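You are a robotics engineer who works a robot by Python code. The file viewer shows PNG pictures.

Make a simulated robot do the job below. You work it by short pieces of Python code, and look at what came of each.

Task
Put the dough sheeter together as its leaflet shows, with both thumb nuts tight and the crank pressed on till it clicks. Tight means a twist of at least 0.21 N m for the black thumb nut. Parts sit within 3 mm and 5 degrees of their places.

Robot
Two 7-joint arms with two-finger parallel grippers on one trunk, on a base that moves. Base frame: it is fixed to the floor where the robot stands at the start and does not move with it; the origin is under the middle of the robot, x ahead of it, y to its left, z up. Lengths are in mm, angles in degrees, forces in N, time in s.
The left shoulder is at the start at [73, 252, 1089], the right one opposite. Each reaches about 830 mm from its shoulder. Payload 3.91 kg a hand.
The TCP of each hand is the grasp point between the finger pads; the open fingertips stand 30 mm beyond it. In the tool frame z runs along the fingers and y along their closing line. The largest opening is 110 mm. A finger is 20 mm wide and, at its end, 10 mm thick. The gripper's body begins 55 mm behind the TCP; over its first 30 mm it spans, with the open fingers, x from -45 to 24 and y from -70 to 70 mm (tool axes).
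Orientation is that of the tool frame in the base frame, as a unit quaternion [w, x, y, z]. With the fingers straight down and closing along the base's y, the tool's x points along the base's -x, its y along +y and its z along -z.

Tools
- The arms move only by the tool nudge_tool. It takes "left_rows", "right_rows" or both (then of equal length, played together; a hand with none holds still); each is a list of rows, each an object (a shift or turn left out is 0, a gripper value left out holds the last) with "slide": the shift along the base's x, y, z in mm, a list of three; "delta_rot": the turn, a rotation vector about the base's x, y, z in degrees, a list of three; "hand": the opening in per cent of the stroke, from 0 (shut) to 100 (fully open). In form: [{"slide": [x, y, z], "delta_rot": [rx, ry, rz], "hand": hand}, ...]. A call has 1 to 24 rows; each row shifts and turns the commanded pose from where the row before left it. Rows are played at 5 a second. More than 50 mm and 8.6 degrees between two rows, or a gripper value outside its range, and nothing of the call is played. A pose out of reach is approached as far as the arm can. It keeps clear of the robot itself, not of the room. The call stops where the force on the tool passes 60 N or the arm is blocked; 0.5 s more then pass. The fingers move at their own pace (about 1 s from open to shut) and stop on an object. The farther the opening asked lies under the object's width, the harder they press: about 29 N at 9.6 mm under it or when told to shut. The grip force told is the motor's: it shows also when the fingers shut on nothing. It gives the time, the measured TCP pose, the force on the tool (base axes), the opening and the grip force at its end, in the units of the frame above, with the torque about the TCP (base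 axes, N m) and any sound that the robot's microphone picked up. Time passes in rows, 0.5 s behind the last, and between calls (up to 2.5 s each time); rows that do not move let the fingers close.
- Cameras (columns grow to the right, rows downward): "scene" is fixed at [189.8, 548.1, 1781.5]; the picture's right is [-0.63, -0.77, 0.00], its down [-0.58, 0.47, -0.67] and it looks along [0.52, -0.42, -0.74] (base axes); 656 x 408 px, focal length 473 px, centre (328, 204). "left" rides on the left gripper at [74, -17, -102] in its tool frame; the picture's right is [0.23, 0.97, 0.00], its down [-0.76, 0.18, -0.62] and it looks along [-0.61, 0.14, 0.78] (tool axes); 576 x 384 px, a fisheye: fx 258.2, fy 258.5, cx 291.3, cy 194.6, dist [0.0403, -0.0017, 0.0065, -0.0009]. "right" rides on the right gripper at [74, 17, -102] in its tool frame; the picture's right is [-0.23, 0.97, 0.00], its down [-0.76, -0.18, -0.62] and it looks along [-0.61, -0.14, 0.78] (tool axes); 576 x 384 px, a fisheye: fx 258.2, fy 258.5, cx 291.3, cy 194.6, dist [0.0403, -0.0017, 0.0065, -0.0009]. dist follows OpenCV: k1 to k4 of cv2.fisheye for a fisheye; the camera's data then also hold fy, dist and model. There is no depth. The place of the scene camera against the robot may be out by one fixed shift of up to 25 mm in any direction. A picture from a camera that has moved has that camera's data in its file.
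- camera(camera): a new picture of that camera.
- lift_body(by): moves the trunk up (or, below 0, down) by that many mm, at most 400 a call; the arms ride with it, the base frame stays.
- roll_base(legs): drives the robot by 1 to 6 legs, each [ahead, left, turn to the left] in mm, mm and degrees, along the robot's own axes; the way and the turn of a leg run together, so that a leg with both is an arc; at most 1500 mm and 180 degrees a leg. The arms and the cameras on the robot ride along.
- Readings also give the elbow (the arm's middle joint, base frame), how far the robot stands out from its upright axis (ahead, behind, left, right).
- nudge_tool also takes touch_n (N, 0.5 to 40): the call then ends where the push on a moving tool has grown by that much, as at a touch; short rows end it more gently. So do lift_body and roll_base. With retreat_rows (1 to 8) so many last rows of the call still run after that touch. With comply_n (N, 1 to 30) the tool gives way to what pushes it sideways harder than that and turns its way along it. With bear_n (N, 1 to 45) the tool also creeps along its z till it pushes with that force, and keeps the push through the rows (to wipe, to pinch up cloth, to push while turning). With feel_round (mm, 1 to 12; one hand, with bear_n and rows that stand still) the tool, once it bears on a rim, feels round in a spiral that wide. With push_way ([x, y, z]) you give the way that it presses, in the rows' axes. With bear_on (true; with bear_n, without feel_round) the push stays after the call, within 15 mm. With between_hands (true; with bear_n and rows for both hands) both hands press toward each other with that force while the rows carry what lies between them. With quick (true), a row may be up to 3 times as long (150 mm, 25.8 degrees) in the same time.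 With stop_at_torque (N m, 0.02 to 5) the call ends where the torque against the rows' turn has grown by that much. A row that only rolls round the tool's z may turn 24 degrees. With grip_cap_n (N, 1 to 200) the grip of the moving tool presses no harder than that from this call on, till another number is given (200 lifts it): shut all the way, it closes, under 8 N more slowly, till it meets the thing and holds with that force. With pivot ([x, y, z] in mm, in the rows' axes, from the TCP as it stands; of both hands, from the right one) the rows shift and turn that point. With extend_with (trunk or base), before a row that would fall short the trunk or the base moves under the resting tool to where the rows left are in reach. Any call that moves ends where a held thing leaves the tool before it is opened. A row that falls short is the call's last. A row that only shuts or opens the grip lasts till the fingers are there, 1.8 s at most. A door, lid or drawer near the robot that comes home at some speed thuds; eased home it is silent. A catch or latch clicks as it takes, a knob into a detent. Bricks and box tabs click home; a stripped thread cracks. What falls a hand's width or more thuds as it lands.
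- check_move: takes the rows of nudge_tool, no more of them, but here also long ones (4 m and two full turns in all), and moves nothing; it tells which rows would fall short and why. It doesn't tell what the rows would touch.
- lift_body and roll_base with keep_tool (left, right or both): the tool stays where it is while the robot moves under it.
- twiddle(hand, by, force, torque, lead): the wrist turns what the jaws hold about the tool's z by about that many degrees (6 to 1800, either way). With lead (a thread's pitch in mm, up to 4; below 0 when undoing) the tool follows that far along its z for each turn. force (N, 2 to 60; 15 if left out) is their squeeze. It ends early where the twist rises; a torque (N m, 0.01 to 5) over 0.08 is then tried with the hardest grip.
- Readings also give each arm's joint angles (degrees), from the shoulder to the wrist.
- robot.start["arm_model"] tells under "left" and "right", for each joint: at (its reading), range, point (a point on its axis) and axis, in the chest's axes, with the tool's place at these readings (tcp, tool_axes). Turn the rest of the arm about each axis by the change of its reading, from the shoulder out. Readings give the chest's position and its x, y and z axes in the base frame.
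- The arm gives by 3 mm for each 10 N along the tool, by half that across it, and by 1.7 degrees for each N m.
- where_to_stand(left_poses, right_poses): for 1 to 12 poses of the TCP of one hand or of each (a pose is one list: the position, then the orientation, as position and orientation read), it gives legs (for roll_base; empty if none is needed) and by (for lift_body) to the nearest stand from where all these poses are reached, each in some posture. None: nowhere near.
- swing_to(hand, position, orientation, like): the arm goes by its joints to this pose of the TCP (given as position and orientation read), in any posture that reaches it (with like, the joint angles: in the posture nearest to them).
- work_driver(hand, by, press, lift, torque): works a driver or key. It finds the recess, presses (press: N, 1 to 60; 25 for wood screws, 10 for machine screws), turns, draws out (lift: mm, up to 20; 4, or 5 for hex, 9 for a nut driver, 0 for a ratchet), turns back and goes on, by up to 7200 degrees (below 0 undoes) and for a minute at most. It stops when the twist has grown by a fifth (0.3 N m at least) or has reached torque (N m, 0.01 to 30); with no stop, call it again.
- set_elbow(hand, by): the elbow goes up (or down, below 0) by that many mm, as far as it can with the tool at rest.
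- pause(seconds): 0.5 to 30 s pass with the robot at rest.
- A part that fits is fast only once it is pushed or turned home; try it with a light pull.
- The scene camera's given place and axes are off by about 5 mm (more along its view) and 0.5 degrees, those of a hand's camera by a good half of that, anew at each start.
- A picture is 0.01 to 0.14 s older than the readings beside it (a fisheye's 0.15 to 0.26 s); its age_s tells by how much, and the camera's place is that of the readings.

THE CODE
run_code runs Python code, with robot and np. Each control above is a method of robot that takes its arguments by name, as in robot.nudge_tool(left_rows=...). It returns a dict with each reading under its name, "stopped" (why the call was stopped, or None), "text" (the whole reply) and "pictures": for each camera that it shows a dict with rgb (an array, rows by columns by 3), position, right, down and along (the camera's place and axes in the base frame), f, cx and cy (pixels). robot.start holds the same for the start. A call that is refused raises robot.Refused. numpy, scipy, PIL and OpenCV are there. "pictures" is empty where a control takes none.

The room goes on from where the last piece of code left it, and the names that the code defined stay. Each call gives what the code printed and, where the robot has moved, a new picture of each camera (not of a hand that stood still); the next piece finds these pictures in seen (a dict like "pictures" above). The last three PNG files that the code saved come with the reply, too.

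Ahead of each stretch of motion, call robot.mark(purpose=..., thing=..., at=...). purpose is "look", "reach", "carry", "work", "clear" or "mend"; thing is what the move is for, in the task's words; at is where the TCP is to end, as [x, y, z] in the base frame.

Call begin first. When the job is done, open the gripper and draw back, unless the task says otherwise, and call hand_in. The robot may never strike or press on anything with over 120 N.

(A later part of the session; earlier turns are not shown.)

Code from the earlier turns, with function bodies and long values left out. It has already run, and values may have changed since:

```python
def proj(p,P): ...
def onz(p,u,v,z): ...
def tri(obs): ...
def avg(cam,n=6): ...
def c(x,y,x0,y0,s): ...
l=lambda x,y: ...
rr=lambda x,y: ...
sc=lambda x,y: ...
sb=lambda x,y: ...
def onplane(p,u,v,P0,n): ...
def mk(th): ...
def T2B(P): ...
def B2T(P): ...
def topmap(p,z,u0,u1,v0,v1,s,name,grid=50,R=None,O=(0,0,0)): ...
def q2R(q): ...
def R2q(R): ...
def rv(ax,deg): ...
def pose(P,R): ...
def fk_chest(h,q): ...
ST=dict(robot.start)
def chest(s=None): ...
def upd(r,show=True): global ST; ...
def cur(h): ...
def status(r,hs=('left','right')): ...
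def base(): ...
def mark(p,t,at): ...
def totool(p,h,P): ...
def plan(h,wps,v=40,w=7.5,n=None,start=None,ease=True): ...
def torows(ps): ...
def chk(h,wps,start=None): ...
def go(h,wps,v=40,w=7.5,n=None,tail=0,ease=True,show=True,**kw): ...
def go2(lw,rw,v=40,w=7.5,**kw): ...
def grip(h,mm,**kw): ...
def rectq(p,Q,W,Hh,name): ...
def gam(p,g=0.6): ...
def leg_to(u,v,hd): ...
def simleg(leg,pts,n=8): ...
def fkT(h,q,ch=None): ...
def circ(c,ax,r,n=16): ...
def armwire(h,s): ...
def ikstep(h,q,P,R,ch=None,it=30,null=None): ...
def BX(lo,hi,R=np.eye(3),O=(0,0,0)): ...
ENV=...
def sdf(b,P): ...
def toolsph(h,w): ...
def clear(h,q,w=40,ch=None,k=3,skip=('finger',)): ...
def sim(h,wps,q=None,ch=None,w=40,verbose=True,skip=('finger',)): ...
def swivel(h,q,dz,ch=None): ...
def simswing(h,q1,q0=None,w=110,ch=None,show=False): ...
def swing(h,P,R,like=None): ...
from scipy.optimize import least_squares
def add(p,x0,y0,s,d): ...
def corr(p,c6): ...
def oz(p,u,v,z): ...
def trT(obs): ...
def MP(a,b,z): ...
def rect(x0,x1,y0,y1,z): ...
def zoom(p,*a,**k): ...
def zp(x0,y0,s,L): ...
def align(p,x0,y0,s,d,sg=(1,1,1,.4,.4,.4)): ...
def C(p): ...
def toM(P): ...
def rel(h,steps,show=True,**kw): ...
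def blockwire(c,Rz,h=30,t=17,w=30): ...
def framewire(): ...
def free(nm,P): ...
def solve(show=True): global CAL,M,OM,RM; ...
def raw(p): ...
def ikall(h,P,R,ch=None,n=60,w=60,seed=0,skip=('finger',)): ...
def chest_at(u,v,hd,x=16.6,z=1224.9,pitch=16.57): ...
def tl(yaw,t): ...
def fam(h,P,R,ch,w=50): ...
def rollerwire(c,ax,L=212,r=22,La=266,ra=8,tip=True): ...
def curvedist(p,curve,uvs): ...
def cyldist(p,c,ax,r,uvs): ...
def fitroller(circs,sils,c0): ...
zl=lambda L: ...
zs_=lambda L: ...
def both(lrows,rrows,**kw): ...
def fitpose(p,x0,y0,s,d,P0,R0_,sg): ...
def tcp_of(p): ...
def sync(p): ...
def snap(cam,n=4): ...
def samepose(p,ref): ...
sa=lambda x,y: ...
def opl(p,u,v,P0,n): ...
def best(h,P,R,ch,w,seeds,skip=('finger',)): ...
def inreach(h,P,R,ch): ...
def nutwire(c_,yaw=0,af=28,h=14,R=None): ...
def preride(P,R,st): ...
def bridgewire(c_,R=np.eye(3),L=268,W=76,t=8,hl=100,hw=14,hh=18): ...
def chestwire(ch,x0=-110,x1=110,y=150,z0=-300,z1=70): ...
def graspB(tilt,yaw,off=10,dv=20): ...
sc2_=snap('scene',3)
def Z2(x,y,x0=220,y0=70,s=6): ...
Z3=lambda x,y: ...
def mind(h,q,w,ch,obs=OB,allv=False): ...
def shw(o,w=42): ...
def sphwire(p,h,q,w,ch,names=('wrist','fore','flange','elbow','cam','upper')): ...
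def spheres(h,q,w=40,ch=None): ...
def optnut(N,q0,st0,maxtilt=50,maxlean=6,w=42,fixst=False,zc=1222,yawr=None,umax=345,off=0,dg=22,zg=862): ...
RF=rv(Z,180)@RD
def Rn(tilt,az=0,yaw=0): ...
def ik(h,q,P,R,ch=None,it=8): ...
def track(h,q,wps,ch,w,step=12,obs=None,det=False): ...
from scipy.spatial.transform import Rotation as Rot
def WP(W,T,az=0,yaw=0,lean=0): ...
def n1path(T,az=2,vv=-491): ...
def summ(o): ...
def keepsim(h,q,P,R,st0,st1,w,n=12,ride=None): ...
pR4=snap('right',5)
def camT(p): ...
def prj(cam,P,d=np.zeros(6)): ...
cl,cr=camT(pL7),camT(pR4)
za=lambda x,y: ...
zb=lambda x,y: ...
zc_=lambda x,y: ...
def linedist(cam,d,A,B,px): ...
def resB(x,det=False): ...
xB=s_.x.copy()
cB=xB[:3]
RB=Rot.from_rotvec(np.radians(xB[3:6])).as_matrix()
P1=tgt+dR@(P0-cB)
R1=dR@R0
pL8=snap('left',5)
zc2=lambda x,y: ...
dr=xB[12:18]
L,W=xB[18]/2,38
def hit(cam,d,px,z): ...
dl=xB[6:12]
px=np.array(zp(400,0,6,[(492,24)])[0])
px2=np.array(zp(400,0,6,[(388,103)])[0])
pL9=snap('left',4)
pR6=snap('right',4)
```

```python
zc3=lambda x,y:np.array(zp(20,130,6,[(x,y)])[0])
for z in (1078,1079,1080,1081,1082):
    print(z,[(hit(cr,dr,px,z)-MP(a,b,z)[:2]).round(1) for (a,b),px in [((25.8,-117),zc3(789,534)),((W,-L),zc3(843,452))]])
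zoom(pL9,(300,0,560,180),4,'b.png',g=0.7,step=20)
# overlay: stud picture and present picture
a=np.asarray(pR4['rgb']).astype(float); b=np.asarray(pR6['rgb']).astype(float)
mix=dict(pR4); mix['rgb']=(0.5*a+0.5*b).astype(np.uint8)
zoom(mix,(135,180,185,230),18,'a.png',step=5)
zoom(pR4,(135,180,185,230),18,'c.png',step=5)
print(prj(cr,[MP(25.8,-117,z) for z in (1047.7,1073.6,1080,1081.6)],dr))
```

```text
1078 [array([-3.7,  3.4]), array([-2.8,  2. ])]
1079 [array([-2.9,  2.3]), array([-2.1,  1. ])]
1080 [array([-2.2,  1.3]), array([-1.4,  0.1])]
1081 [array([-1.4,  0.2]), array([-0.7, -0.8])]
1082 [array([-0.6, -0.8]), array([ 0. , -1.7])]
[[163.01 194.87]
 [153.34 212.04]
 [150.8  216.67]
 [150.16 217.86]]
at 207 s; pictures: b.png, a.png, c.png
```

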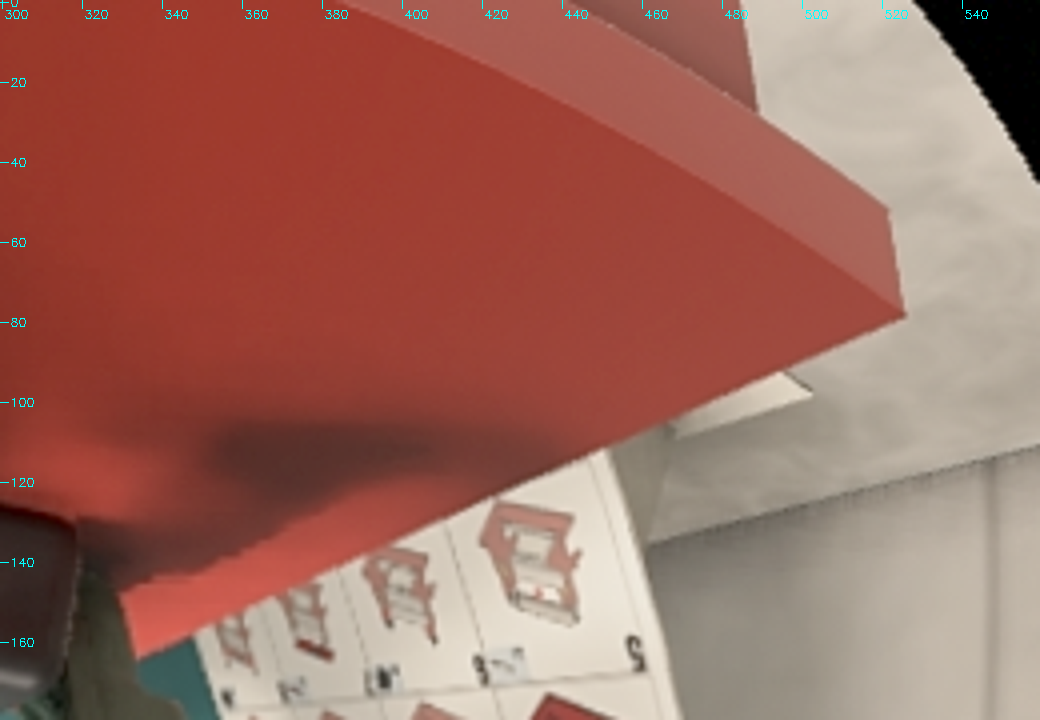

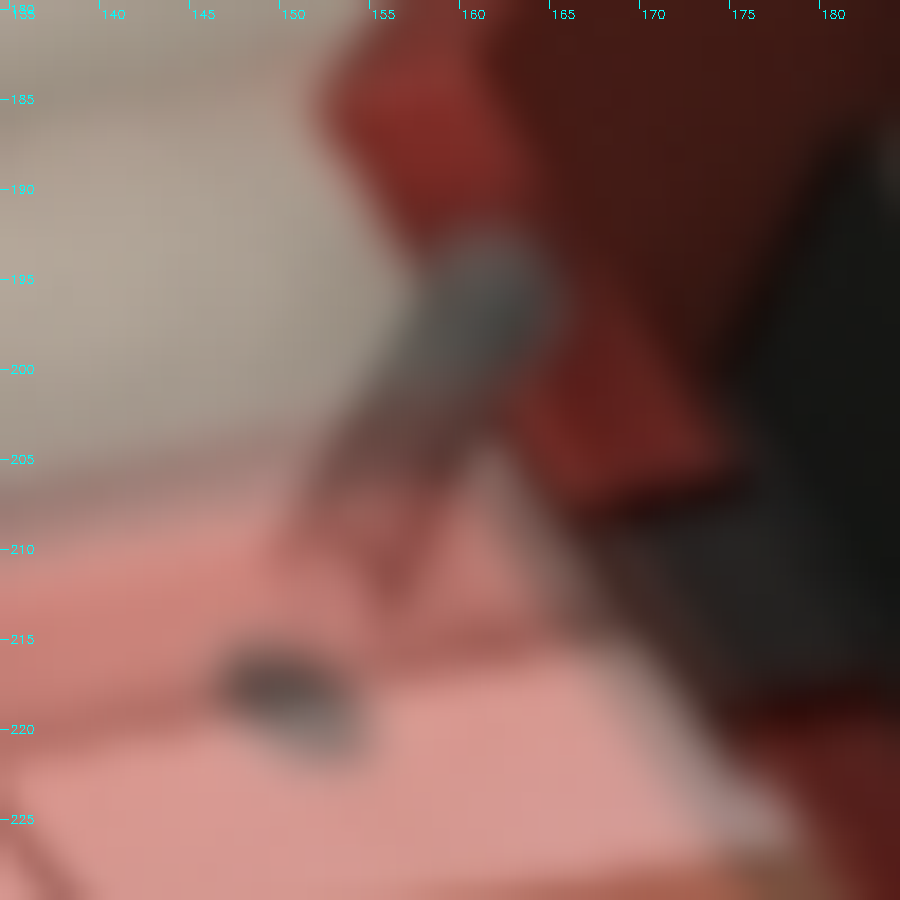

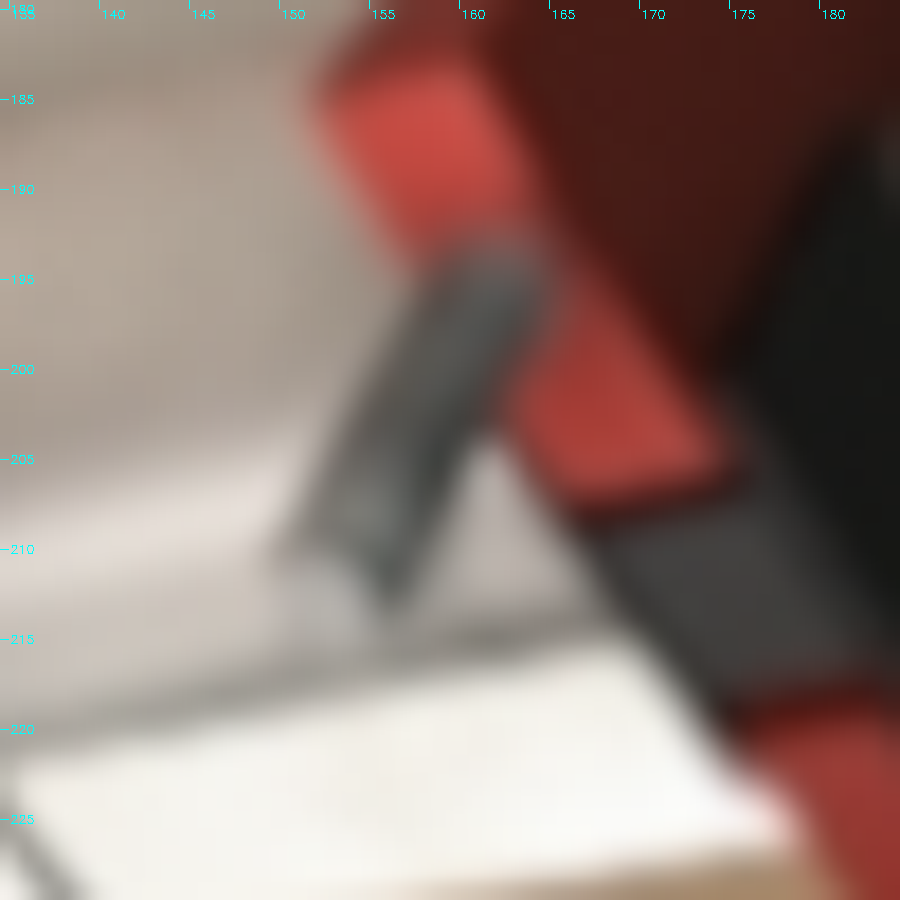

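```python
za2=lambda x,y:np.array(zp(130,0,4,[(x,y)])[0])
def resI(x):
    c_=cB+x[:3]; Rb=Rot.from_rotvec(np.radians(x[3:6])).as_matrix()@RB
    B=lambda a,b,z=0: c_+Rb@np.array([a,b,z]); e=[]
    for P,px in [(B(-25.8,117),za2(495,106)),(B(-W,-L),za2(449,662)),(B(W,L),zb(907,317)),(B(W,L,-8),zb(888,209))]: e+=list(prj(cl,P,dl)[0]-px)
    for A,B_,px in [(B(-W,L),B(-W,-L),za2(284,2)),(B(W,L),B(W,-L),zb(140,660)),(B(W,L),B(W,-L),zb(605,450)),(B(-W,L),B(W,L),zb(347,2))]: e.append(linedist(cl,dl,A,B_,px))
    return np.r_[e,x[0]/0.3,x[4]/0.2,x[5]/0.2]
s_=least_squares(resI,np.zeros(6)); print(s_.x.round(2),resI(s_.x).round(1))
tilt=-s_.x[3]
if 0.8<tilt<3:
    mark('mend','bridge',cur('left')[0]+[1.2,0.4,-20])
    r=rel('left',[(0.6,0.2,0.4),(0.7,0.2,0.0)]+[(0,-0.2,-0.55,None,(tilt/4,0,0))]*4,touch_n=3)
    pR7=snap('right',4); zoom(pR7,(100,170,200,250),10,'c.png',g=1,step=20)
```

```text
[ 0.03 -0.4   1.01 -1.55 -0.06 -0.04] [ 0.6  0.1  0.2  0.4 -0.3 -0.2  0.3  0.3 -0.6 -0.4 -0.3  0.1  0.1 -0.3 -0.2]
t 208.4 stopped: None | left joints allow a turn about the tool's z of: [150.0, -240.0]
  l P [ 628.5  166.2 1100.6] z [ 0.01 -0.75 -0.66] y [ 1.    0.01 -0.  ] F [-0.6  0.1 -4.5] T [ 0.21 -0.02  0.  ] w 15.8 g 29.0 el [ 481.  577. 1171.] q [95, 44, -75, 130, 108, -56, -27]
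at 208 s; pictures: scene, c.png
```

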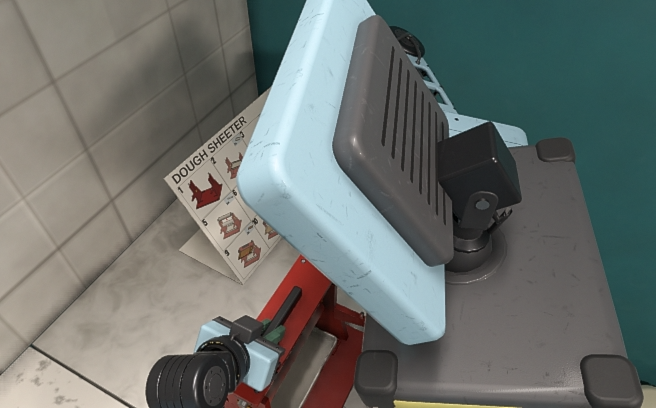

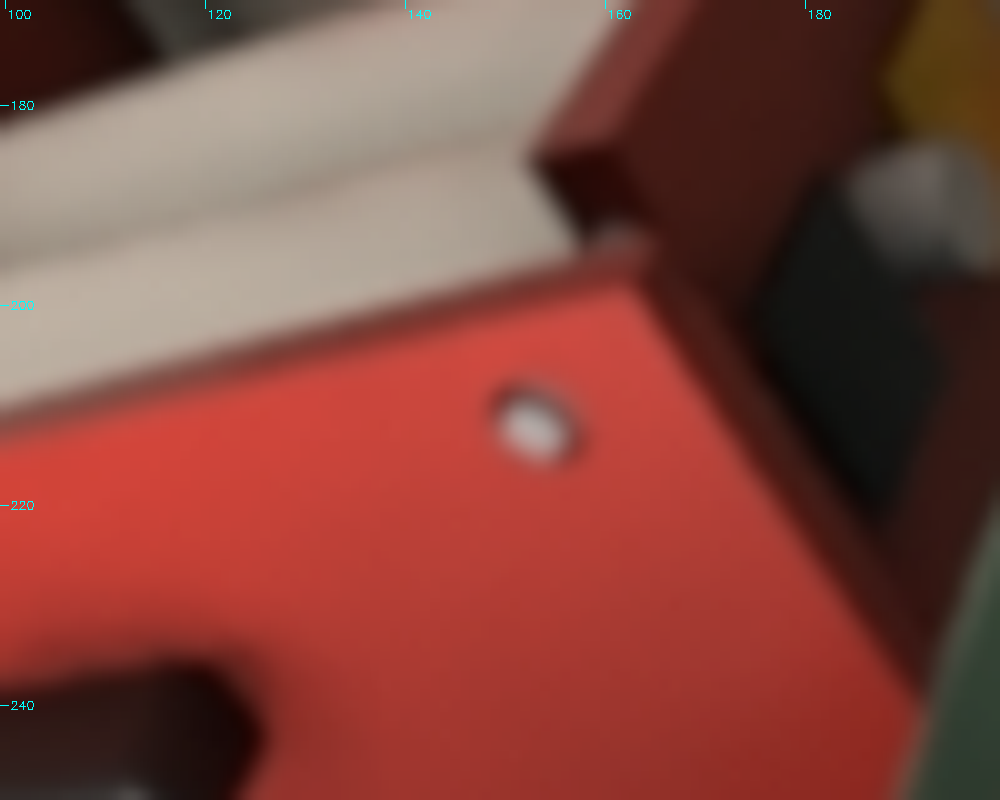

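```python
mark('carry','bridge',cur('left')[0]-[0,0,18])
r=rel('left',[(0,0,-4)]*3+[(0,0,-2)]*6,touch_n=7)
pR8=snap('right',4); zoom(pR8,(20,130,220,290),6,'c.png',g=1,step=20)
```

```text
t 210.6 stopped: stopped in row 9 (left hand): the force on the tool changed by as much as was asked; the commanded pose now lies on the row's line, as far along as the tool got | left joints allow a turn about the tool's z of: [140.0, -250.0] / stopped in row 9 (left hand): the force on the tool changed by as much as was asked; the commanded pose now lies on the row's line, as far along as the tool got
  l P [ 624.7  166.3 1083. ] z [ 0.01 -0.76 -0.65] y [1.   0.01 0.  ] F [-1.   0.4 -1.9] T [-0.03  0.03  0.  ] w 15.8 g 29.0 el [ 477.  574. 1161.] q [93, 44, -76, 130, 106, -54, -28]
at 211 s; pictures: scene, left, c.png
```

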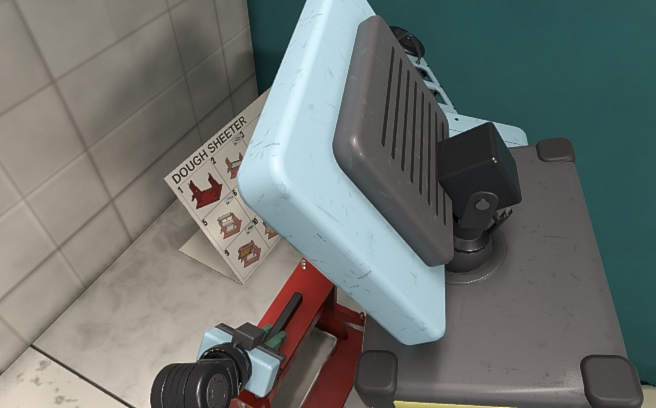

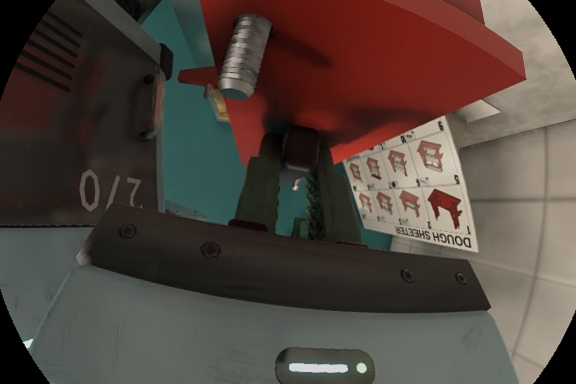

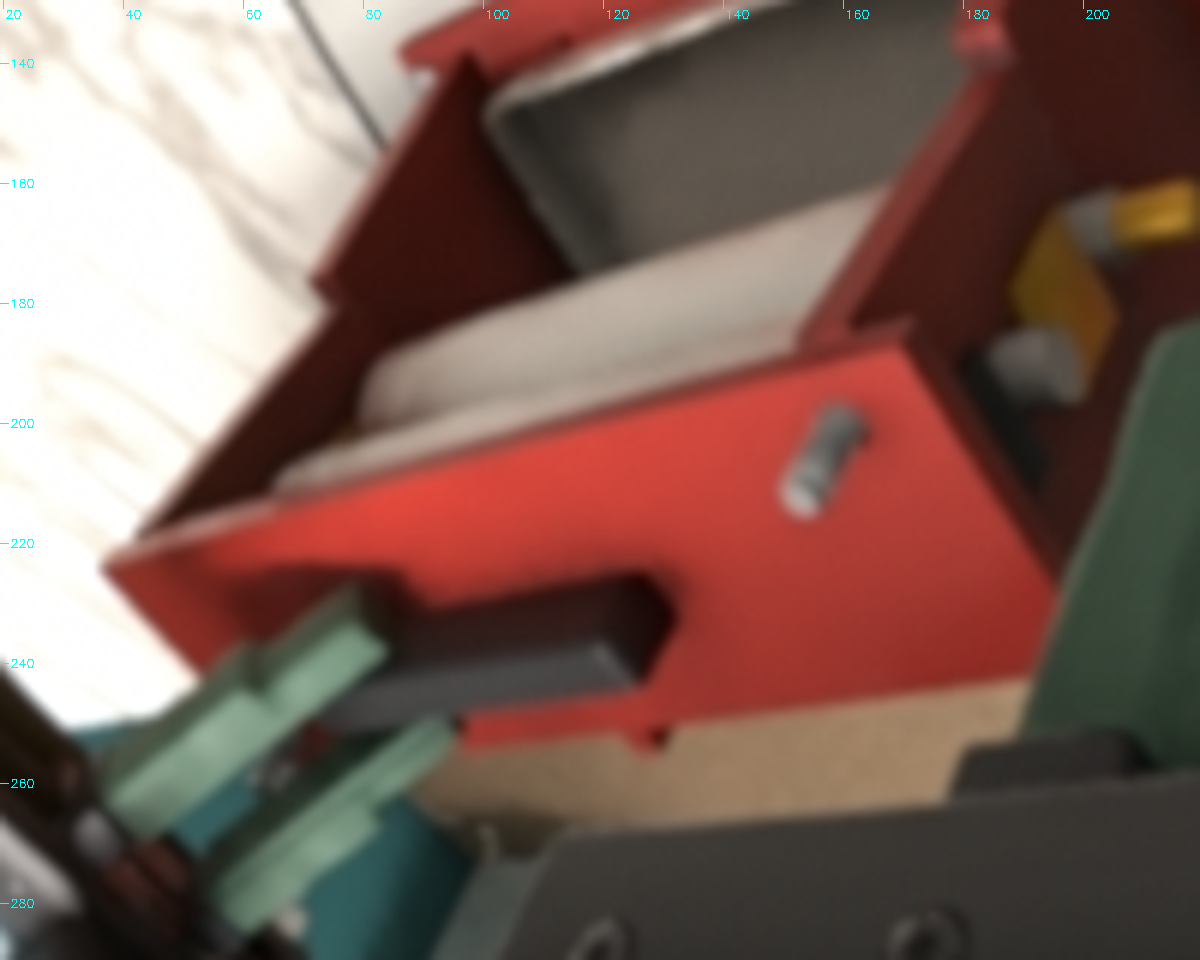

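```python
P0,R0=cur('left')
wl=[(P0+[0,25,34],R0),(np.array([607,338,1135.]),R0)]
wr=[(np.array([955,-470,1185.]),RF,70)]
sim('left',wl,w=50); sim('right',wr,w=70)
mark('clear','bridge',wl[-1][0])
r=grip('left',48)
mark('reach','thumb nut',np.array([927,-494,884.]))
r=both(torows(plan('left',wl,n=14)),torows(plan('right',wr,n=14)))
pR9=snap('right',6); pL10=snap('left',4)
zoom(pR9,(0,0,576,384),2,'a.png',g=0.7,step=50)
```

```text
l [625.0, 191.0, 1117.0] q [95, 48, -72, 130, 114, -58, -31] err 0.0 el [459.0, 589.0, 1176.0] path (36, 'body', 'studL') end [(62, 'body', 'studL'), (87, 'body', 'cheekL')]
l [607.0, 338.0, 1135.0] q [92, 69, -64, 123, 132, -74, -56] err 0.0 el [342.0, 627.0, 1191.0] path (65, 'body', 'studL') end [(166, 'body', 'studL'), (182, 'body', 'cheekL')]
r [955.0, -470.0, 1185.0] q [121, 72, -77, 55, -102, 114, -1] err 0.0 el [673.0, -437.0, 1255.0] path (15, 'elbow', 'side') end [(30, 'fore', 'side'), (73, 'cam', 'back')]
t 211.1 stopped: None | left joints allow a turn about the tool's z of: [140.0, -250.0]
  l P [ 624.8  166.1 1083.2] z [ 0.01 -0.76 -0.65] y [1.   0.01 0.  ] F [ 0.2 -0.1  0. ] T [-0.01 -0.02  0.05] w 47.7 g 0.0 el [ 477.  574. 1161.] q [93, 44, -76, 130, 106, -54, -28]
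t 214.5 stopped: None | left joints allow a turn about the tool's z of: [120.0, -240.0] / right joints allow a turn about the tool's z of: [170.0, -170.0]
  l P [ 608.4  338.4 1134.8] z [ 0.01 -0.76 -0.65] y [1.   0.01 0.  ] F [-0.2  0.2  0.6] T [ 0.02 -0.02 -0.02] w 47.7 g 0.1 el [ 346.  627. 1190.] q [91, 69, -63, 123, 132, -74, -56]
  r P [ 954.3 -469.8 1185.4] z [-0.01 -0.   -1.  ] y [-0. -1.  0.] F [ 0.7 -0.5  0.4] T [-0.02 -0.02  0.  ] w 69.5 g 0.2 el [ 672. -432. 1255.] q [121, 72, -76, 55, -102, 115, -1]
at 215 s; pictures: scene, right, left, a.png
```

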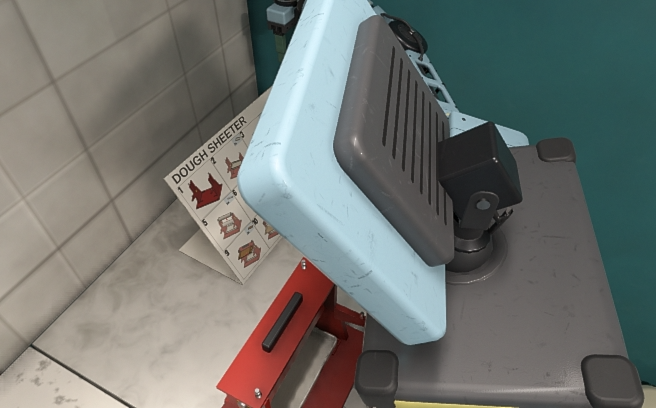

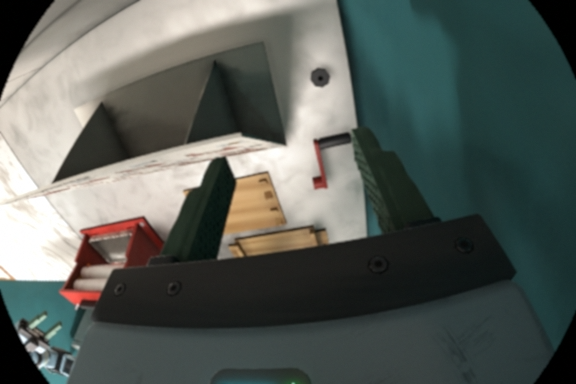

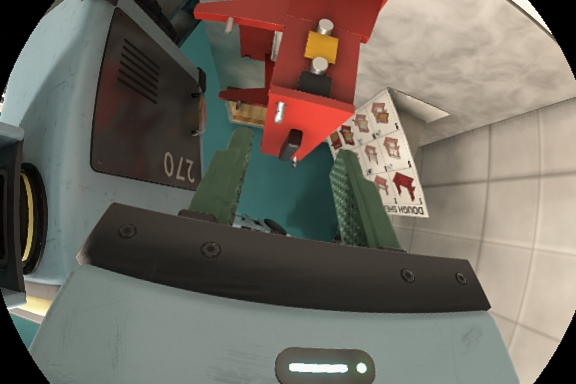

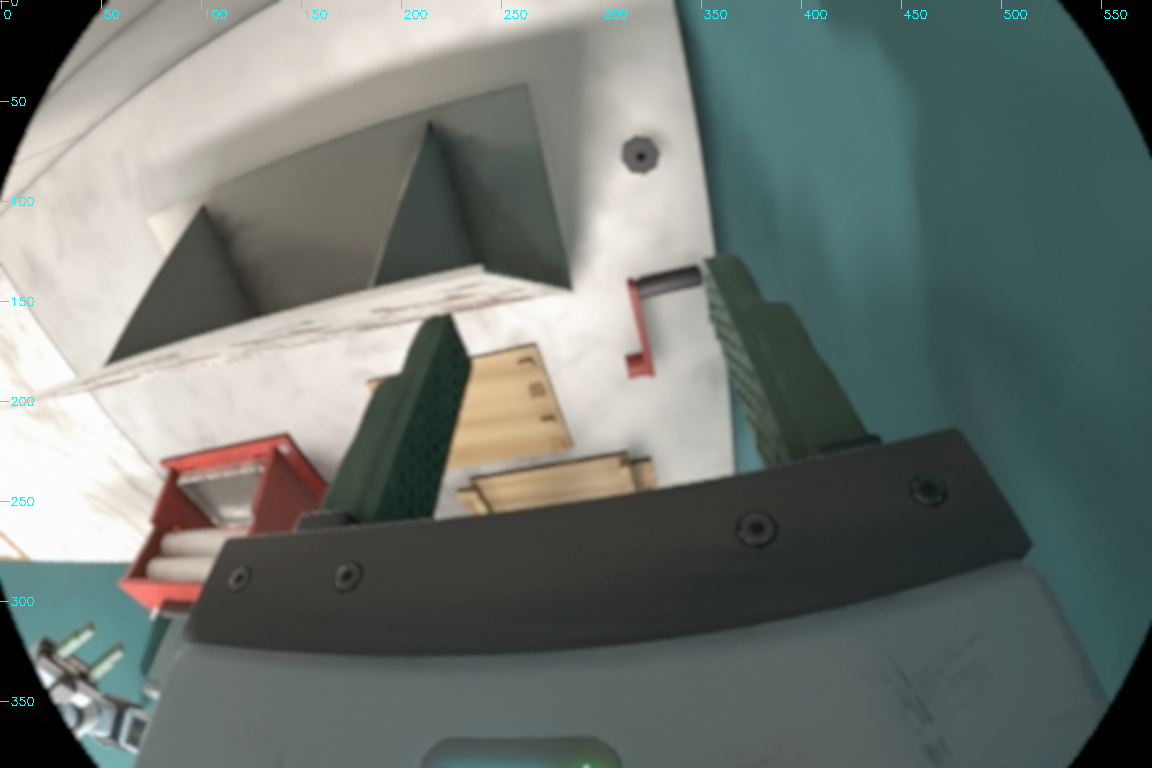

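```python
zoom(pR9,(200,0,400,200),5,'a.png',g=0.8,step=20,pts=[np.array([[807,-432,851],[958,-438,1117.]]),np.array([[u,-564,850.6] for u in range(500,1130,30)],float)])
print(B2T(np.array(C(pR9)['position'])))
print('wall',[oz(pR9,*p,850.6).round(1) for p in [(338,1),(348.5,65),(357,125),(366.5,230)]])
print('leaf bottom',oz(pR9,285,144,851),'flap',oz(pR9,263,42,852),'top',oz(pR9,241,132.5,1117),'N2',oz(pR9,319.5,77,866))
print(trT([(pR9,241,132.5),(sc2_,284.2,74.5)]))
```

```text
[1028.43 -490.6  1285.3 ]
wall [array([1036.7, -565.4,  850.6]), array([ 930.9, -564.2,  850.6]), array([ 818.2, -564.9,  850.6]), array([ 530.6, -567.2,  850.6])]
leaf bottom [ 808.55 -426.12  851.  ] flap [ 998.04 -437.62  852.  ] top [ 960.1  -437.19 1117.  ] N2 [ 923.43 -512.15  866.  ]
(array([ 958.9, -438.3, 1117.4]), [1.7, 1.7])
at 215 s; pictures: a.png
```

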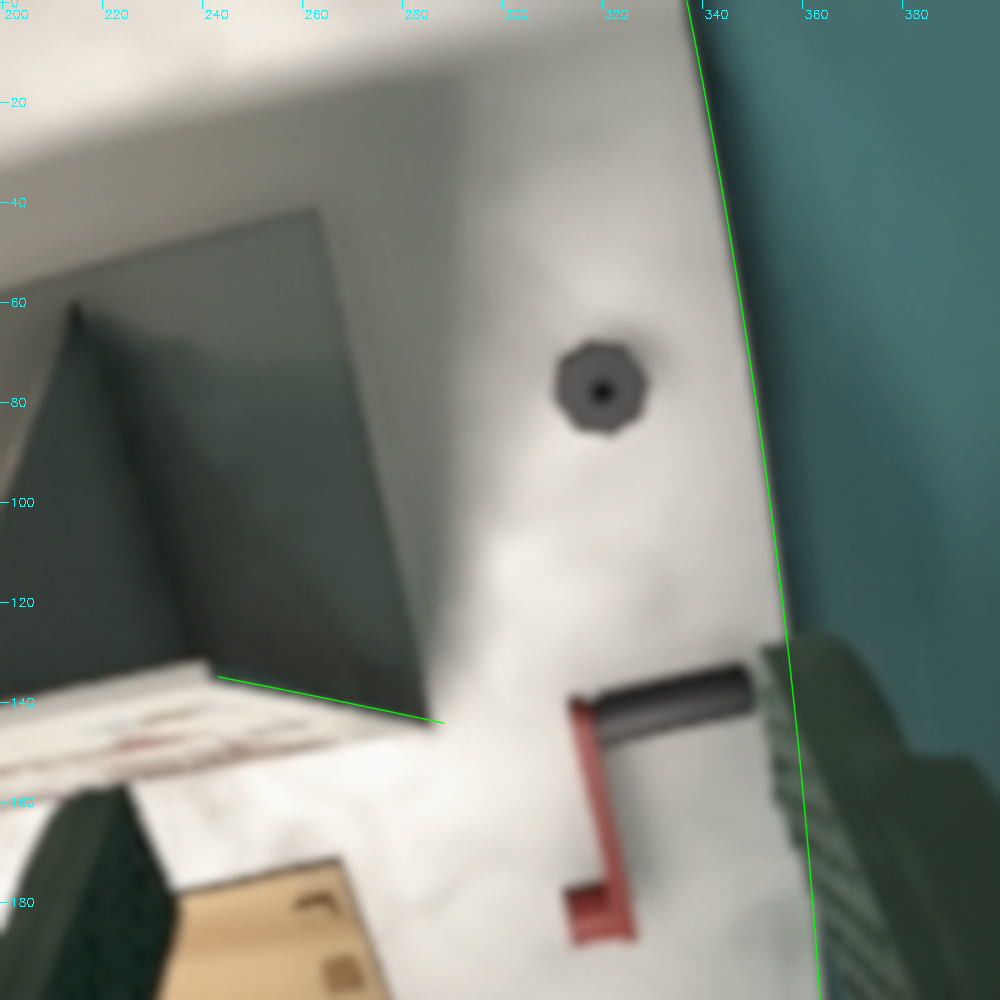

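```python
topmap(C(pR9),866,895,955,-542,-482,12,'a.png',grid=10)
a=np.array([808,-426.5,851.]); b=np.array([959.5,-437.7,1117.]); c_=np.array([981,-15,1115.])
ez=(b-a)/np.linalg.norm(b-a); ey=(c_-b); ey-=ez*(ey@ez); Wd=np.linalg.norm(ey); ey/=Wd; ex=np.cross(ey,ez)
ENV['leaf']=((a+b)/2+ey*Wd/2,np.c_[ex,ey,ez],np.array([2,Wd/2,np.linalg.norm(b-a)/2]))
ENV['side']=(np.array([150,-633.,1250]),np.eye(3),np.array([1150,68.,1250]))
N2=np.array([924,-512.5,850.6])
qr=np.array(ST['right_joint angles']); print(fkT('right',qr)[0],cur('right')[0])
wps=[WP((965,-485,1300),12,0),WP((968,-495,1235),20,1),WP((955,-496,1160),17,1),WP((935,-494,1115),5,0),WP((924,-493,1095),0,0),WP((924,-493,1074),0,0)]
q,o=track('right',qr,wps,None,84,step=6,det=True)
```

```text
[ 954.22 -469.83 1185.04] [ 955.48 -471.79 1186.38]
[1005. -485. 1114.] ((np.float64(12.1), 'leaf', 'finger'), 92, np.float64(0.1), array([110.,  75., -77.,  55., -98.,  92.,  -2.]), array([ 667., -444., 1230.]))
[1033. -494. 1056.] ((np.float64(8.2), 'side', 'body'), 75, np.float64(0.1), array([102.,  75., -78.,  54., -93.,  75.,  -5.]), array([ 664., -446., 1212.]))
[1011. -495.  978.] ((np.float64(3.6), 'leaf', 'body'), 66, np.float64(0.0), array([ 92.,  78., -82.,  58., -88.,  66.,  -3.]), array([ 651., -455., 1195.]))
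[ 952. -494.  926.] ((np.float64(5.0), 'leaf', 'body'), 67, np.float64(0.0), array([ 87.,  80., -85.,  63., -86.,  70.,  -0.]), array([ 637., -464., 1190.]))
[ 924. -493.  905.] ((np.float64(-0.9), 'leaf', 'body'), 71, np.float64(0.0), array([ 85.,  82., -87.,  65., -85.,  72.,   1.]), array([ 631., -468., 1188.]))
[ 924. -493.  884.] ((np.float64(1.2), 'leaf', 'body'), 69, np.float64(0.0), array([ 83.,  80., -88.,  63., -84.,  69.,   0.]), array([ 636., -464., 1182.]))
at 215 s; pictures: a.png
```

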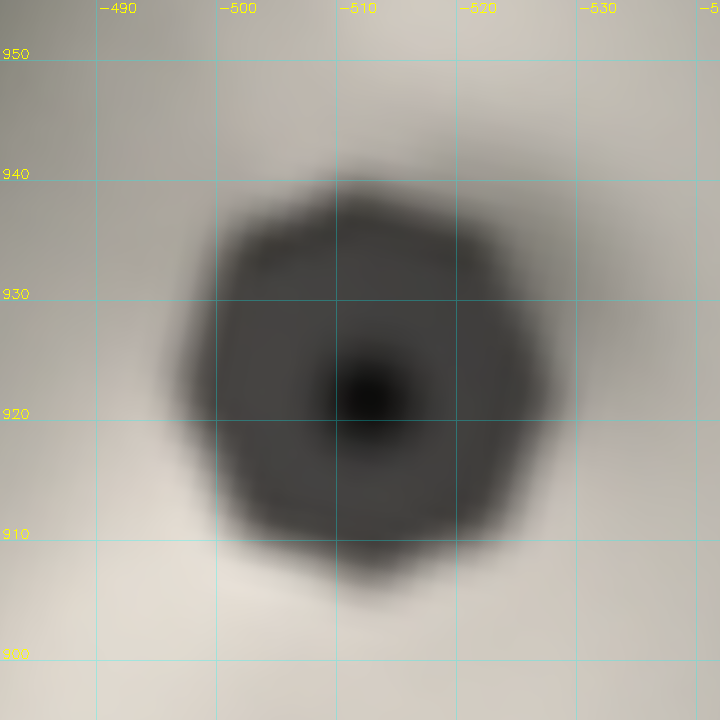

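```python
for yaw in (-5,-10,-22):
    wps=[WP((967,-485,1300),13,0),WP((970,-494,1235),21,1),WP((962,-495,1160),20,1,yaw/2),WP((942,-493,1110),8,0,yaw),WP((930,-492,1088),2,0,yaw),WP((924,-492,1074),0,0,yaw)]
    print(yaw); q,o=track('right',qr,wps,None,84,step=6,det=True); print(clear('right',q,84,k=5))
```

```text
-5
[1010. -485. 1115.] ((np.float64(14.2), 'leaf', 'finger'), 91, np.float64(0.0), array([110.,  74., -77.,  54., -98.,  91.,  -3.]), array([ 669., -442., 1230.]))
[1038. -493. 1058.] ((np.float64(9.2), 'side', 'body'), 74, np.float64(0.1), array([102.,  75., -78.,  54., -94.,  74.,  -5.]), array([ 666., -445., 1212.]))
[1027. -494.  981.] ((np.float64(8.0), 'side', 'body'), 64, np.float64(0.0), array([ 92.,  76., -81.,  55., -89.,  64.,  -2.]), array([ 659., -450., 1193.]))
[ 968. -493.  922.] ((np.float64(8.1), 'side', 'body'), 64, np.float64(0.0), array([ 86.,  79., -85.,  60., -86.,  67.,   4.]), array([ 645., -459., 1186.]))
[ 937. -492.  898.] ((np.float64(8.6), 'leaf', 'wrist'), 68, np.float64(0.0), array([ 84.,  80., -86.,  63., -85.,  69.,   5.]), array([ 638., -463., 1184.]))
[ 924. -492.  884.] ((np.float64(8.7), 'leaf', 'wrist'), 69, np.float64(0.0), array([ 82.,  80., -87.,  63., -84.,  69.,   5.]), array([ 636., -464., 1181.]))
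[(8, 'wrist', 'leaf'), (9, 'fore', 'side'), (71, 'body', 'gus1'), (87, 'body', 'table'), (92, 'box', 'crank')]
-10
[1010. -485. 1115.] ((np.float64(14.2), 'leaf', 'finger'), 91, np.float64(0.0), array([110.,  74., -77.,  54., -98.,  91.,  -3.]), array([ 669., -442., 1230.]))
[1038. -493. 1058.] ((np.float64(9.2), 'side', 'body'), 74, np.float64(0.1), array([102.,  75., -78.,  54., -94.,  74.,  -5.]), array([ 666., -445., 1212.]))
[1027. -494.  981.] ((np.float64(7.3), 'side', 'body'), 64, np.float64(0.0), array([ 92.,  76., -81.,  55., -89.,  64.,   1.]), array([ 659., -450., 1193.]))
[ 968. -493.  922.] ((np.float64(7.4), 'side', 'body'), 64, np.float64(0.0), array([ 86.,  79., -85.,  60., -86.,  67.,   9.]), array([ 645., -459., 1186.]))
[ 937. -492.  898.] ((np.float64(7.7), 'side', 'body'), 68, np.float64(0.0), array([ 84.,  80., -86.,  63., -85.,  69.,  10.]), array([ 638., -463., 1184.]))
[ 924. -492.  884.] ((np.float64(8.5), 'side', 'body'), 69, np.float64(0.0), array([ 82.,  80., -87.,  63., -84.,  69.,  10.]), array([ 636., -464., 1181.]))
[(8, 'body', 'side'), (8, 'wrist', 'leaf'), (69, 'body', 'gus1'), (87, 'body', 'table'), (92, 'box', 'crank')]
-22
[1010. -485. 1115.] ((np.float64(14.2), 'leaf', 'finger'), 91, np.float64(0.0), array([110.,  74., -77.,  54., -98.,  91.,  -3.]), array([ 669., -442., 1230.]))
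[1038. -493. 1058.] ((np.float64(9.2), 'side', 'body'), 74, np.float64(0.1), array([102.,  75., -78.,  54., -94.,  74.,  -5.]), array([ 666., -445., 1212.]))
[1027. -494.  981.] ((np.float64(6.0), 'side', 'body'), 64, np.float64(0.0), array([ 92.,  76., -81.,  55., -89.,  64.,   7.]), array([ 659., -450., 1193.]))
[ 968. -493.  922.] ((np.float64(1.0), 'side', 'cam'), 64, np.float64(0.0), array([ 86.,  79., -85.,  60., -86.,  67.,  21.]), array([ 645., -459., 1186.]))
[ 937. -492.  898.] ((np.float64(1.1), 'side', 'cam'), 68, np.float64(0.0), array([ 84.,  80., -86.,  63., -85.,  69.,  22.]), array([ 638., -463., 1184.]))
[ 924. -492.  884.] ((np.float64(2.0), 'side', 'cam'), 69, np.float64(0.0), array([ 82.,  80., -87.,  63., -84.,  69.,  22.]), array([ 636., -464., 1181.]))
[(1, 'cam', 'side'), (8, 'wrist', 'leaf'), (68, 'body', 'gus1'), (87, 'body', 'table'), (91, 'box', 'crank')]
at 215 s; pictures: none, as the robot has not moved
```

```python
yaw=-6
path2=[WP((967,-485,1300),13,0),WP((970,-493,1235),21,1),WP((962,-494.5,1160),20,1,yaw/2),WP((942,-493,1110),8,0,yaw),WP((930,-492,1090),2,0,yaw),WP((924,-492,1074),0,0,yaw)]
mark('reach','thumb nut',path2[-1][0])
r=go('right',[(*path2[0],70),(*path2[1],76),(*path2[2],80)],v=12,w=4,touch_n=8)
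pR10=snap('right',6)
zoom(pR10,(0,0,576,384),2,'a.png',g=0.7,step=50,pts=[np.array([a,b]),np.array([[u,-565,850.6] for u in range(800,1130,30)],float)])
```

```text
t 224.1 stopped: None | right joints allow a turn about the tool's z of: [170.0, -170.0]
  r P [1026.4 -491.9  980.5] z [ 0.34  0.   -0.94] y [-0.03 -1.   -0.01] F [-0.4  0.3 -0.8] T [-0.01  0.04  0.01] w 79.8 g 0.2 el [ 658. -449. 1194.] q [90, 76, -78, 56, -90, 64, -1]
at 224 s; pictures: scene, right, a.png
```

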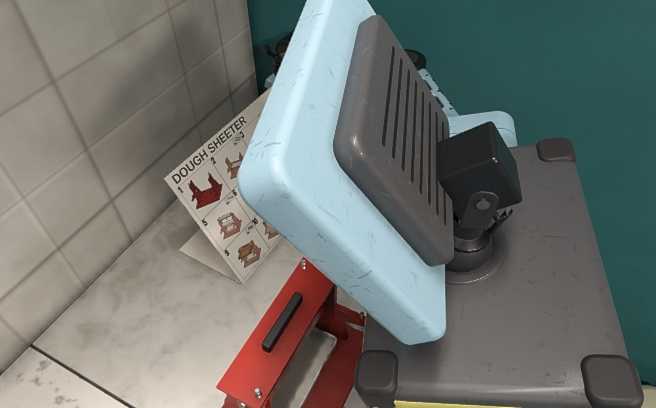

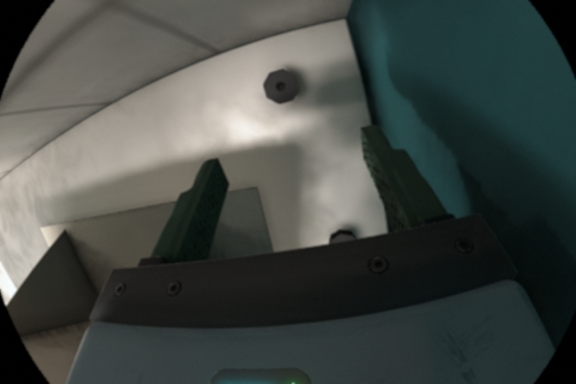

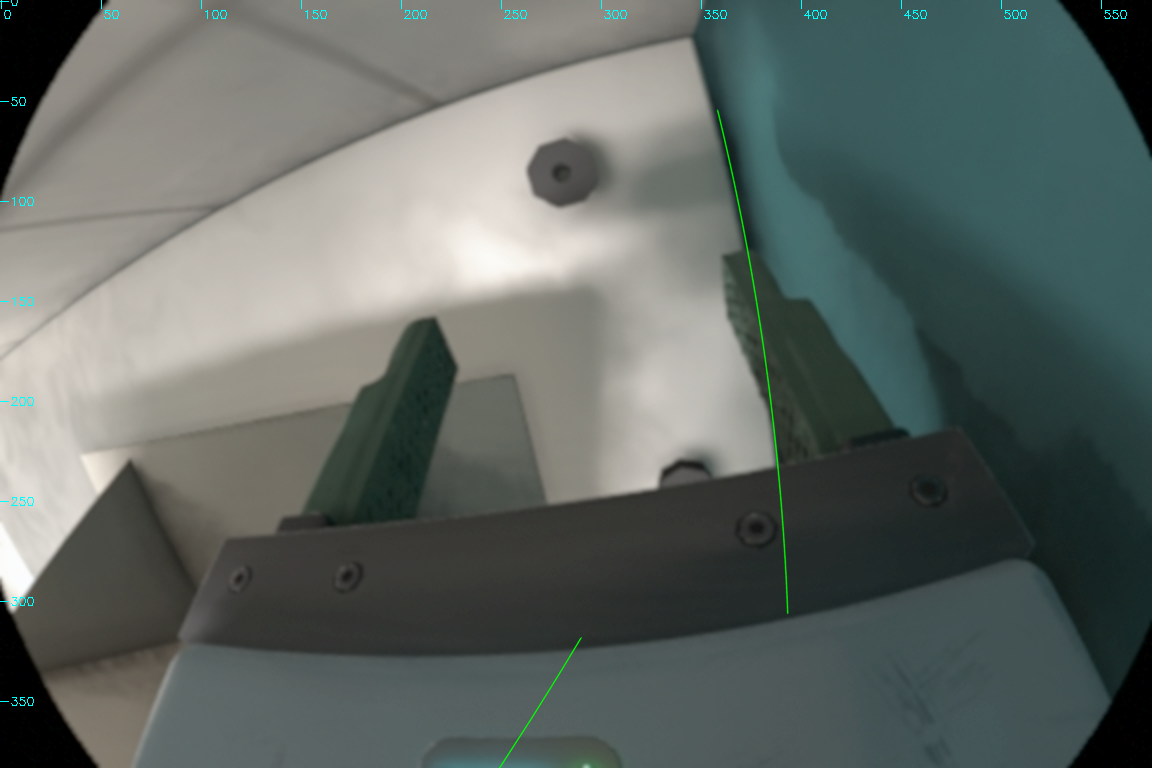

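```python
print('wall',[oz(pR10,*p,850.6).round(1) for p in [(346,18.5),(361,75),(370,120),(387,230),(218,52)]],'N1',oz(pR10,280.5,86,866),'flap',oz(pR10,257,187,852))
print(cur('right')[0])
topmap(C(pR10),866,1055,1115,-522,-462,12,'b.png',grid=10)
mark('reach','thumb nut',path2[-1][0])
w_=[path2[3],WP((930,-492,1094),2,0,yaw)]
track('right',np.array(ST['right_joint angles']),w_,None,80,step=6,det=True)
r=go('right',w_,v=10,w=4,touch_n=7)
pR11=snap('right',6)
zoom(pR11,(180,40,420,240),5,'a.png',g=0.7,step=20)
```

```text
wall [array([1136.6, -562.5,  850.6]), array([1080. , -563.2,  850.6]), array([1036.4, -562.8,  850.6]), array([ 916.9, -563.9,  850.6]), array([1137.7, -435.8,  850.6])] N1 [1084.87 -488.6   866.  ] flap [ 994.82 -438.16  852.  ]
[1025.62 -493.48  982.97]
[ 968. -493.  922.] ((np.float64(8.3), 'side', 'body'), 64, np.float64(0.0), array([ 84.,  79., -82.,  60., -87.,  68.,   5.]), array([ 644., -459., 1184.]))
[ 937. -492.  904.] ((np.float64(8.5), 'side', 'body'), 68, np.float64(0.0), array([ 83.,  80., -83.,  63., -86.,  71.,   6.]), array([ 636., -464., 1184.]))
t 229.4 stopped: None | right joints allow a turn about the tool's z of: [160.0, -180.0]
  r P [ 936.8 -489.7  902.2] z [ 0.03 -0.01 -1.  ] y [-0.11 -0.99  0.  ] F [-0.2  0.1 -0.3] T [-0.04 -0.   -0.03] w 79.8 g 0.1 el [ 636. -462. 1182.] q [81, 80, -82, 64, -86, 70, 7]
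at 229 s; pictures: scene, right, b.png, a.png
```

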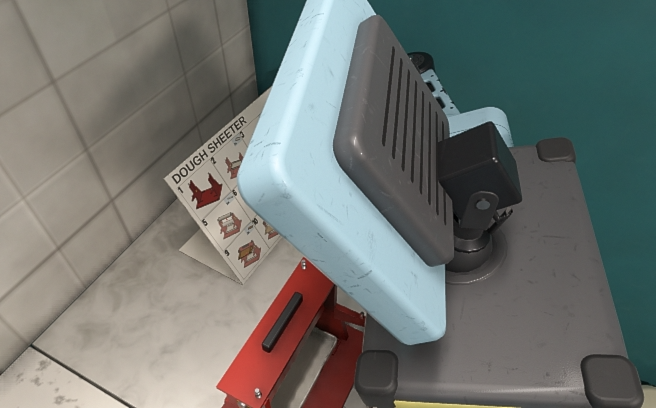

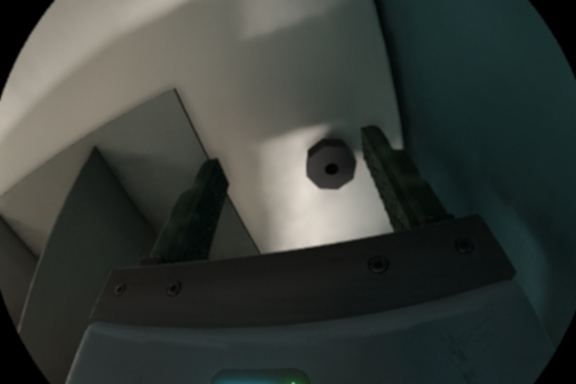

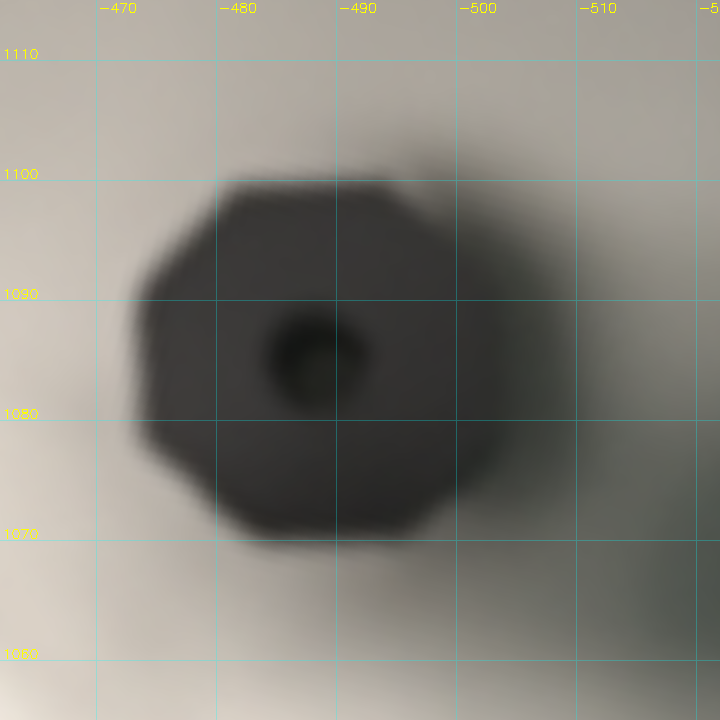

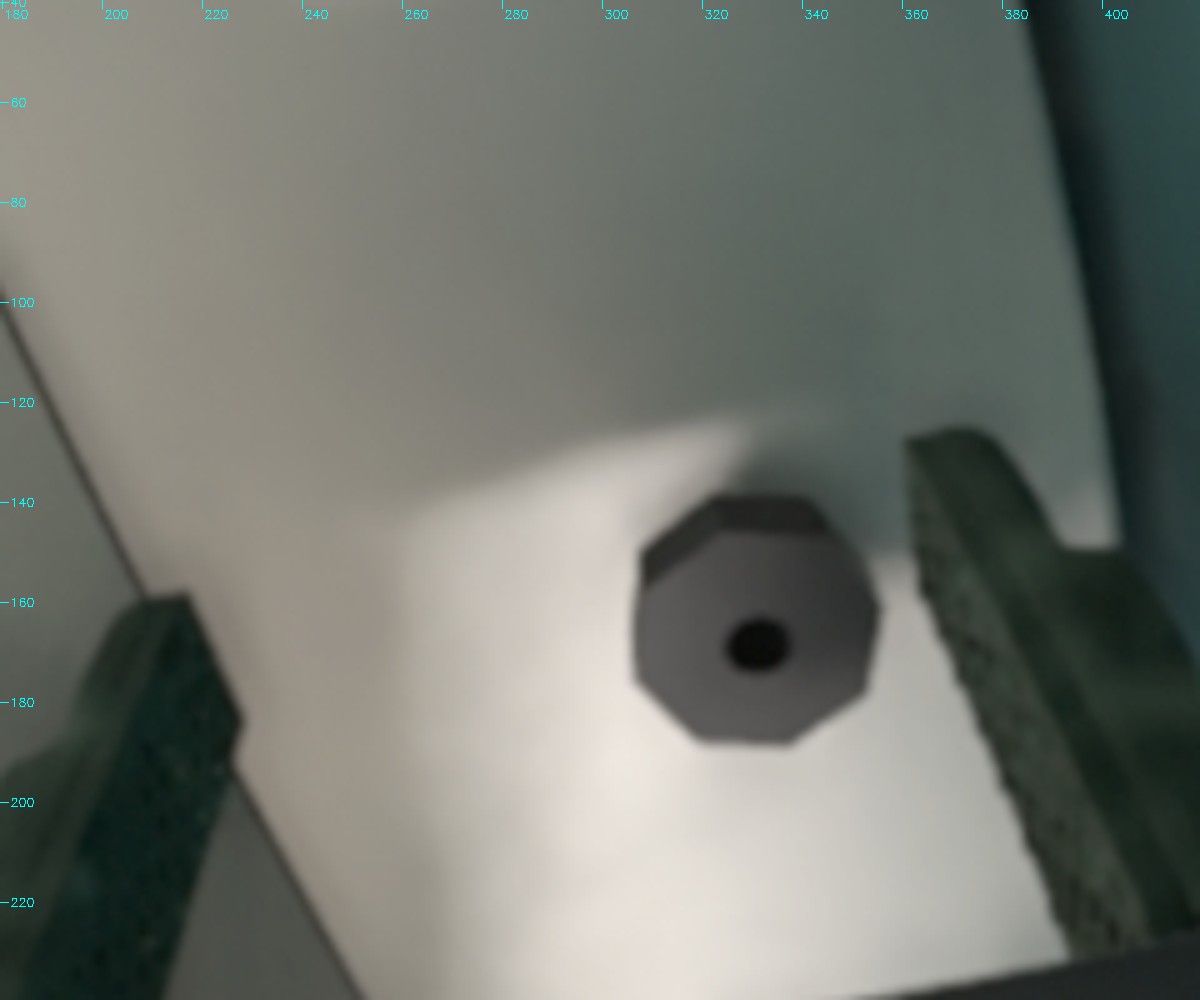

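```python
zn=lambda x,y:np.array(zp(180,40,5,[(x,y)])[0])
cor=[(724,529),(829,535),(883,606),(866,693),(792,747),(698,742),(633,679),(640,594)]
print(cur('right')[0])
for z in (862,864,866,868,870):
    Q=np.array([oz(pR11,*zn(*p),z) for p in cor]); c0=Q.mean(0)
    print(z,c0.round(1),'R',np.linalg.norm(Q-c0,axis=1).mean().round(2),'AF',(2*np.cos(np.pi/8)*np.linalg.norm(Q-c0,axis=1).mean()).round(1),np.degrees(np.arctan2(*(Q-c0)[:,[1,0]].T)).round(0),oz(pR11,*zn(758,645),z).round(1))
print(trT([(pR11,*zn(758,645)),(pR9,*zp(200,0,5,[(603,391)])[0])]))
print('flap',oz(pR11,175,88.5,852),trT([(pR11,175,88.5),(pR10,257,187)]),'wall',oz(pR11,*zn(1026,2),850.6),oz(pR11,*zn(1118,540),850.6))
for z in (852,854,856,858): print(z,oz(pR11,*zn(714,494),z).round(1),oz(pR11,*zn(724,529),866).round(1))
```

```text
[ 936.1  -492.34  904.13]
862 [ 913.3 -513.2  862. ] R 17.31 AF 32.0 [  -0.  -45.  -89. -136. -179.  137.   90.   46.] [ 913.2 -513.   862. ]
864 [ 914.6 -513.2  864. ] R 17.07 AF 31.5 [  -0.  -45.  -89. -136. -179.  137.   90.   46.] [ 914.4 -513.1  864. ]
866 [ 915.8 -513.3  866. ] R 16.83 AF 31.1 [  -0.  -45.  -89. -136. -179.  137.   90.   46.] [ 915.6 -513.1  866. ]
868 [ 917.1 -513.4  868. ] R 16.59 AF 30.6 [  -0.  -45.  -89. -136. -179.  137.   90.   46.] [ 916.9 -513.2  868. ]
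870 [ 918.3 -513.4  870. ] R 16.35 AF 30.2 [  -0.  -45.  -89. -136. -179.  137.   90.   46.] [ 918.1 -513.3  870. ]
(array([ 925.9, -512.9,  882.1]), [0.9, 0.9])
flap [ 996.29 -437.79  852.  ] (array([ 996.2, -439.8,  856.4]), [0.4, 0.4]) wall [ 980.73 -566.25  850.6 ] [ 906.71 -565.96  850.6 ]
852 [ 931. -513.  852.] [ 932.7 -513.4  866. ]
854 [ 932.  -513.1  854. ] [ 932.7 -513.4  866. ]
856 [ 932.9 -513.2  856. ] [ 932.7 -513.4  866. ]
858 [ 933.8 -513.2  858. ] [ 932.7 -513.4  866. ]
at 229 s; pictures: none, as the robot has not moved
```

```python
yaw=-10
Rg2_=Rn(0,0,yaw); Pg2=np.array([919.5,-513.4,887.5])-Rg2_[:,1]*21
print(Pg2)
q,o=track('right',np.array(ST['right_joint angles']),[(Pg2,Rg2_)],None,80,step=4,det=True); print(clear('right',q,80,k=4))
mark('reach','thumb nut',Pg2)
r=go('right',[(Pg2,Rg2_)],v=5,w=2,touch_n=6)
pR12=snap('right',6)
zoom(pR12,(180,40,420,240),5,'a.png',g=0.7,step=20)
```

```text
[ 923.15 -492.72  887.5 ]
[ 923. -493.  888.] ((np.float64(7.5), 'leaf', 'wrist'), 70, np.float64(0.0), array([ 79.,  80., -83.,  64., -85.,  70.,  10.]), array([ 633., -465., 1180.]))
[(7, 'body', 'side'), (9, 'wrist', 'leaf'), (70, 'body', 'gus1'), (90, 'body', 'table')]
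t 231.1 stopped: None | right joints allow a turn about the tool's z of: [160.0, -180.0]
  r P [ 923.2 -489.5  885.4] z [-0.  0. -1.] y [-0.18 -0.98 -0.  ] F [ 0.1 -0.6  0.2] T [-0.03  0.01  0.02] w 79.8 g 0.0 el [ 636. -463. 1181.] q [79, 80, -83, 64, -85, 70, 11]
at 231 s; pictures: scene, right, a.png
```

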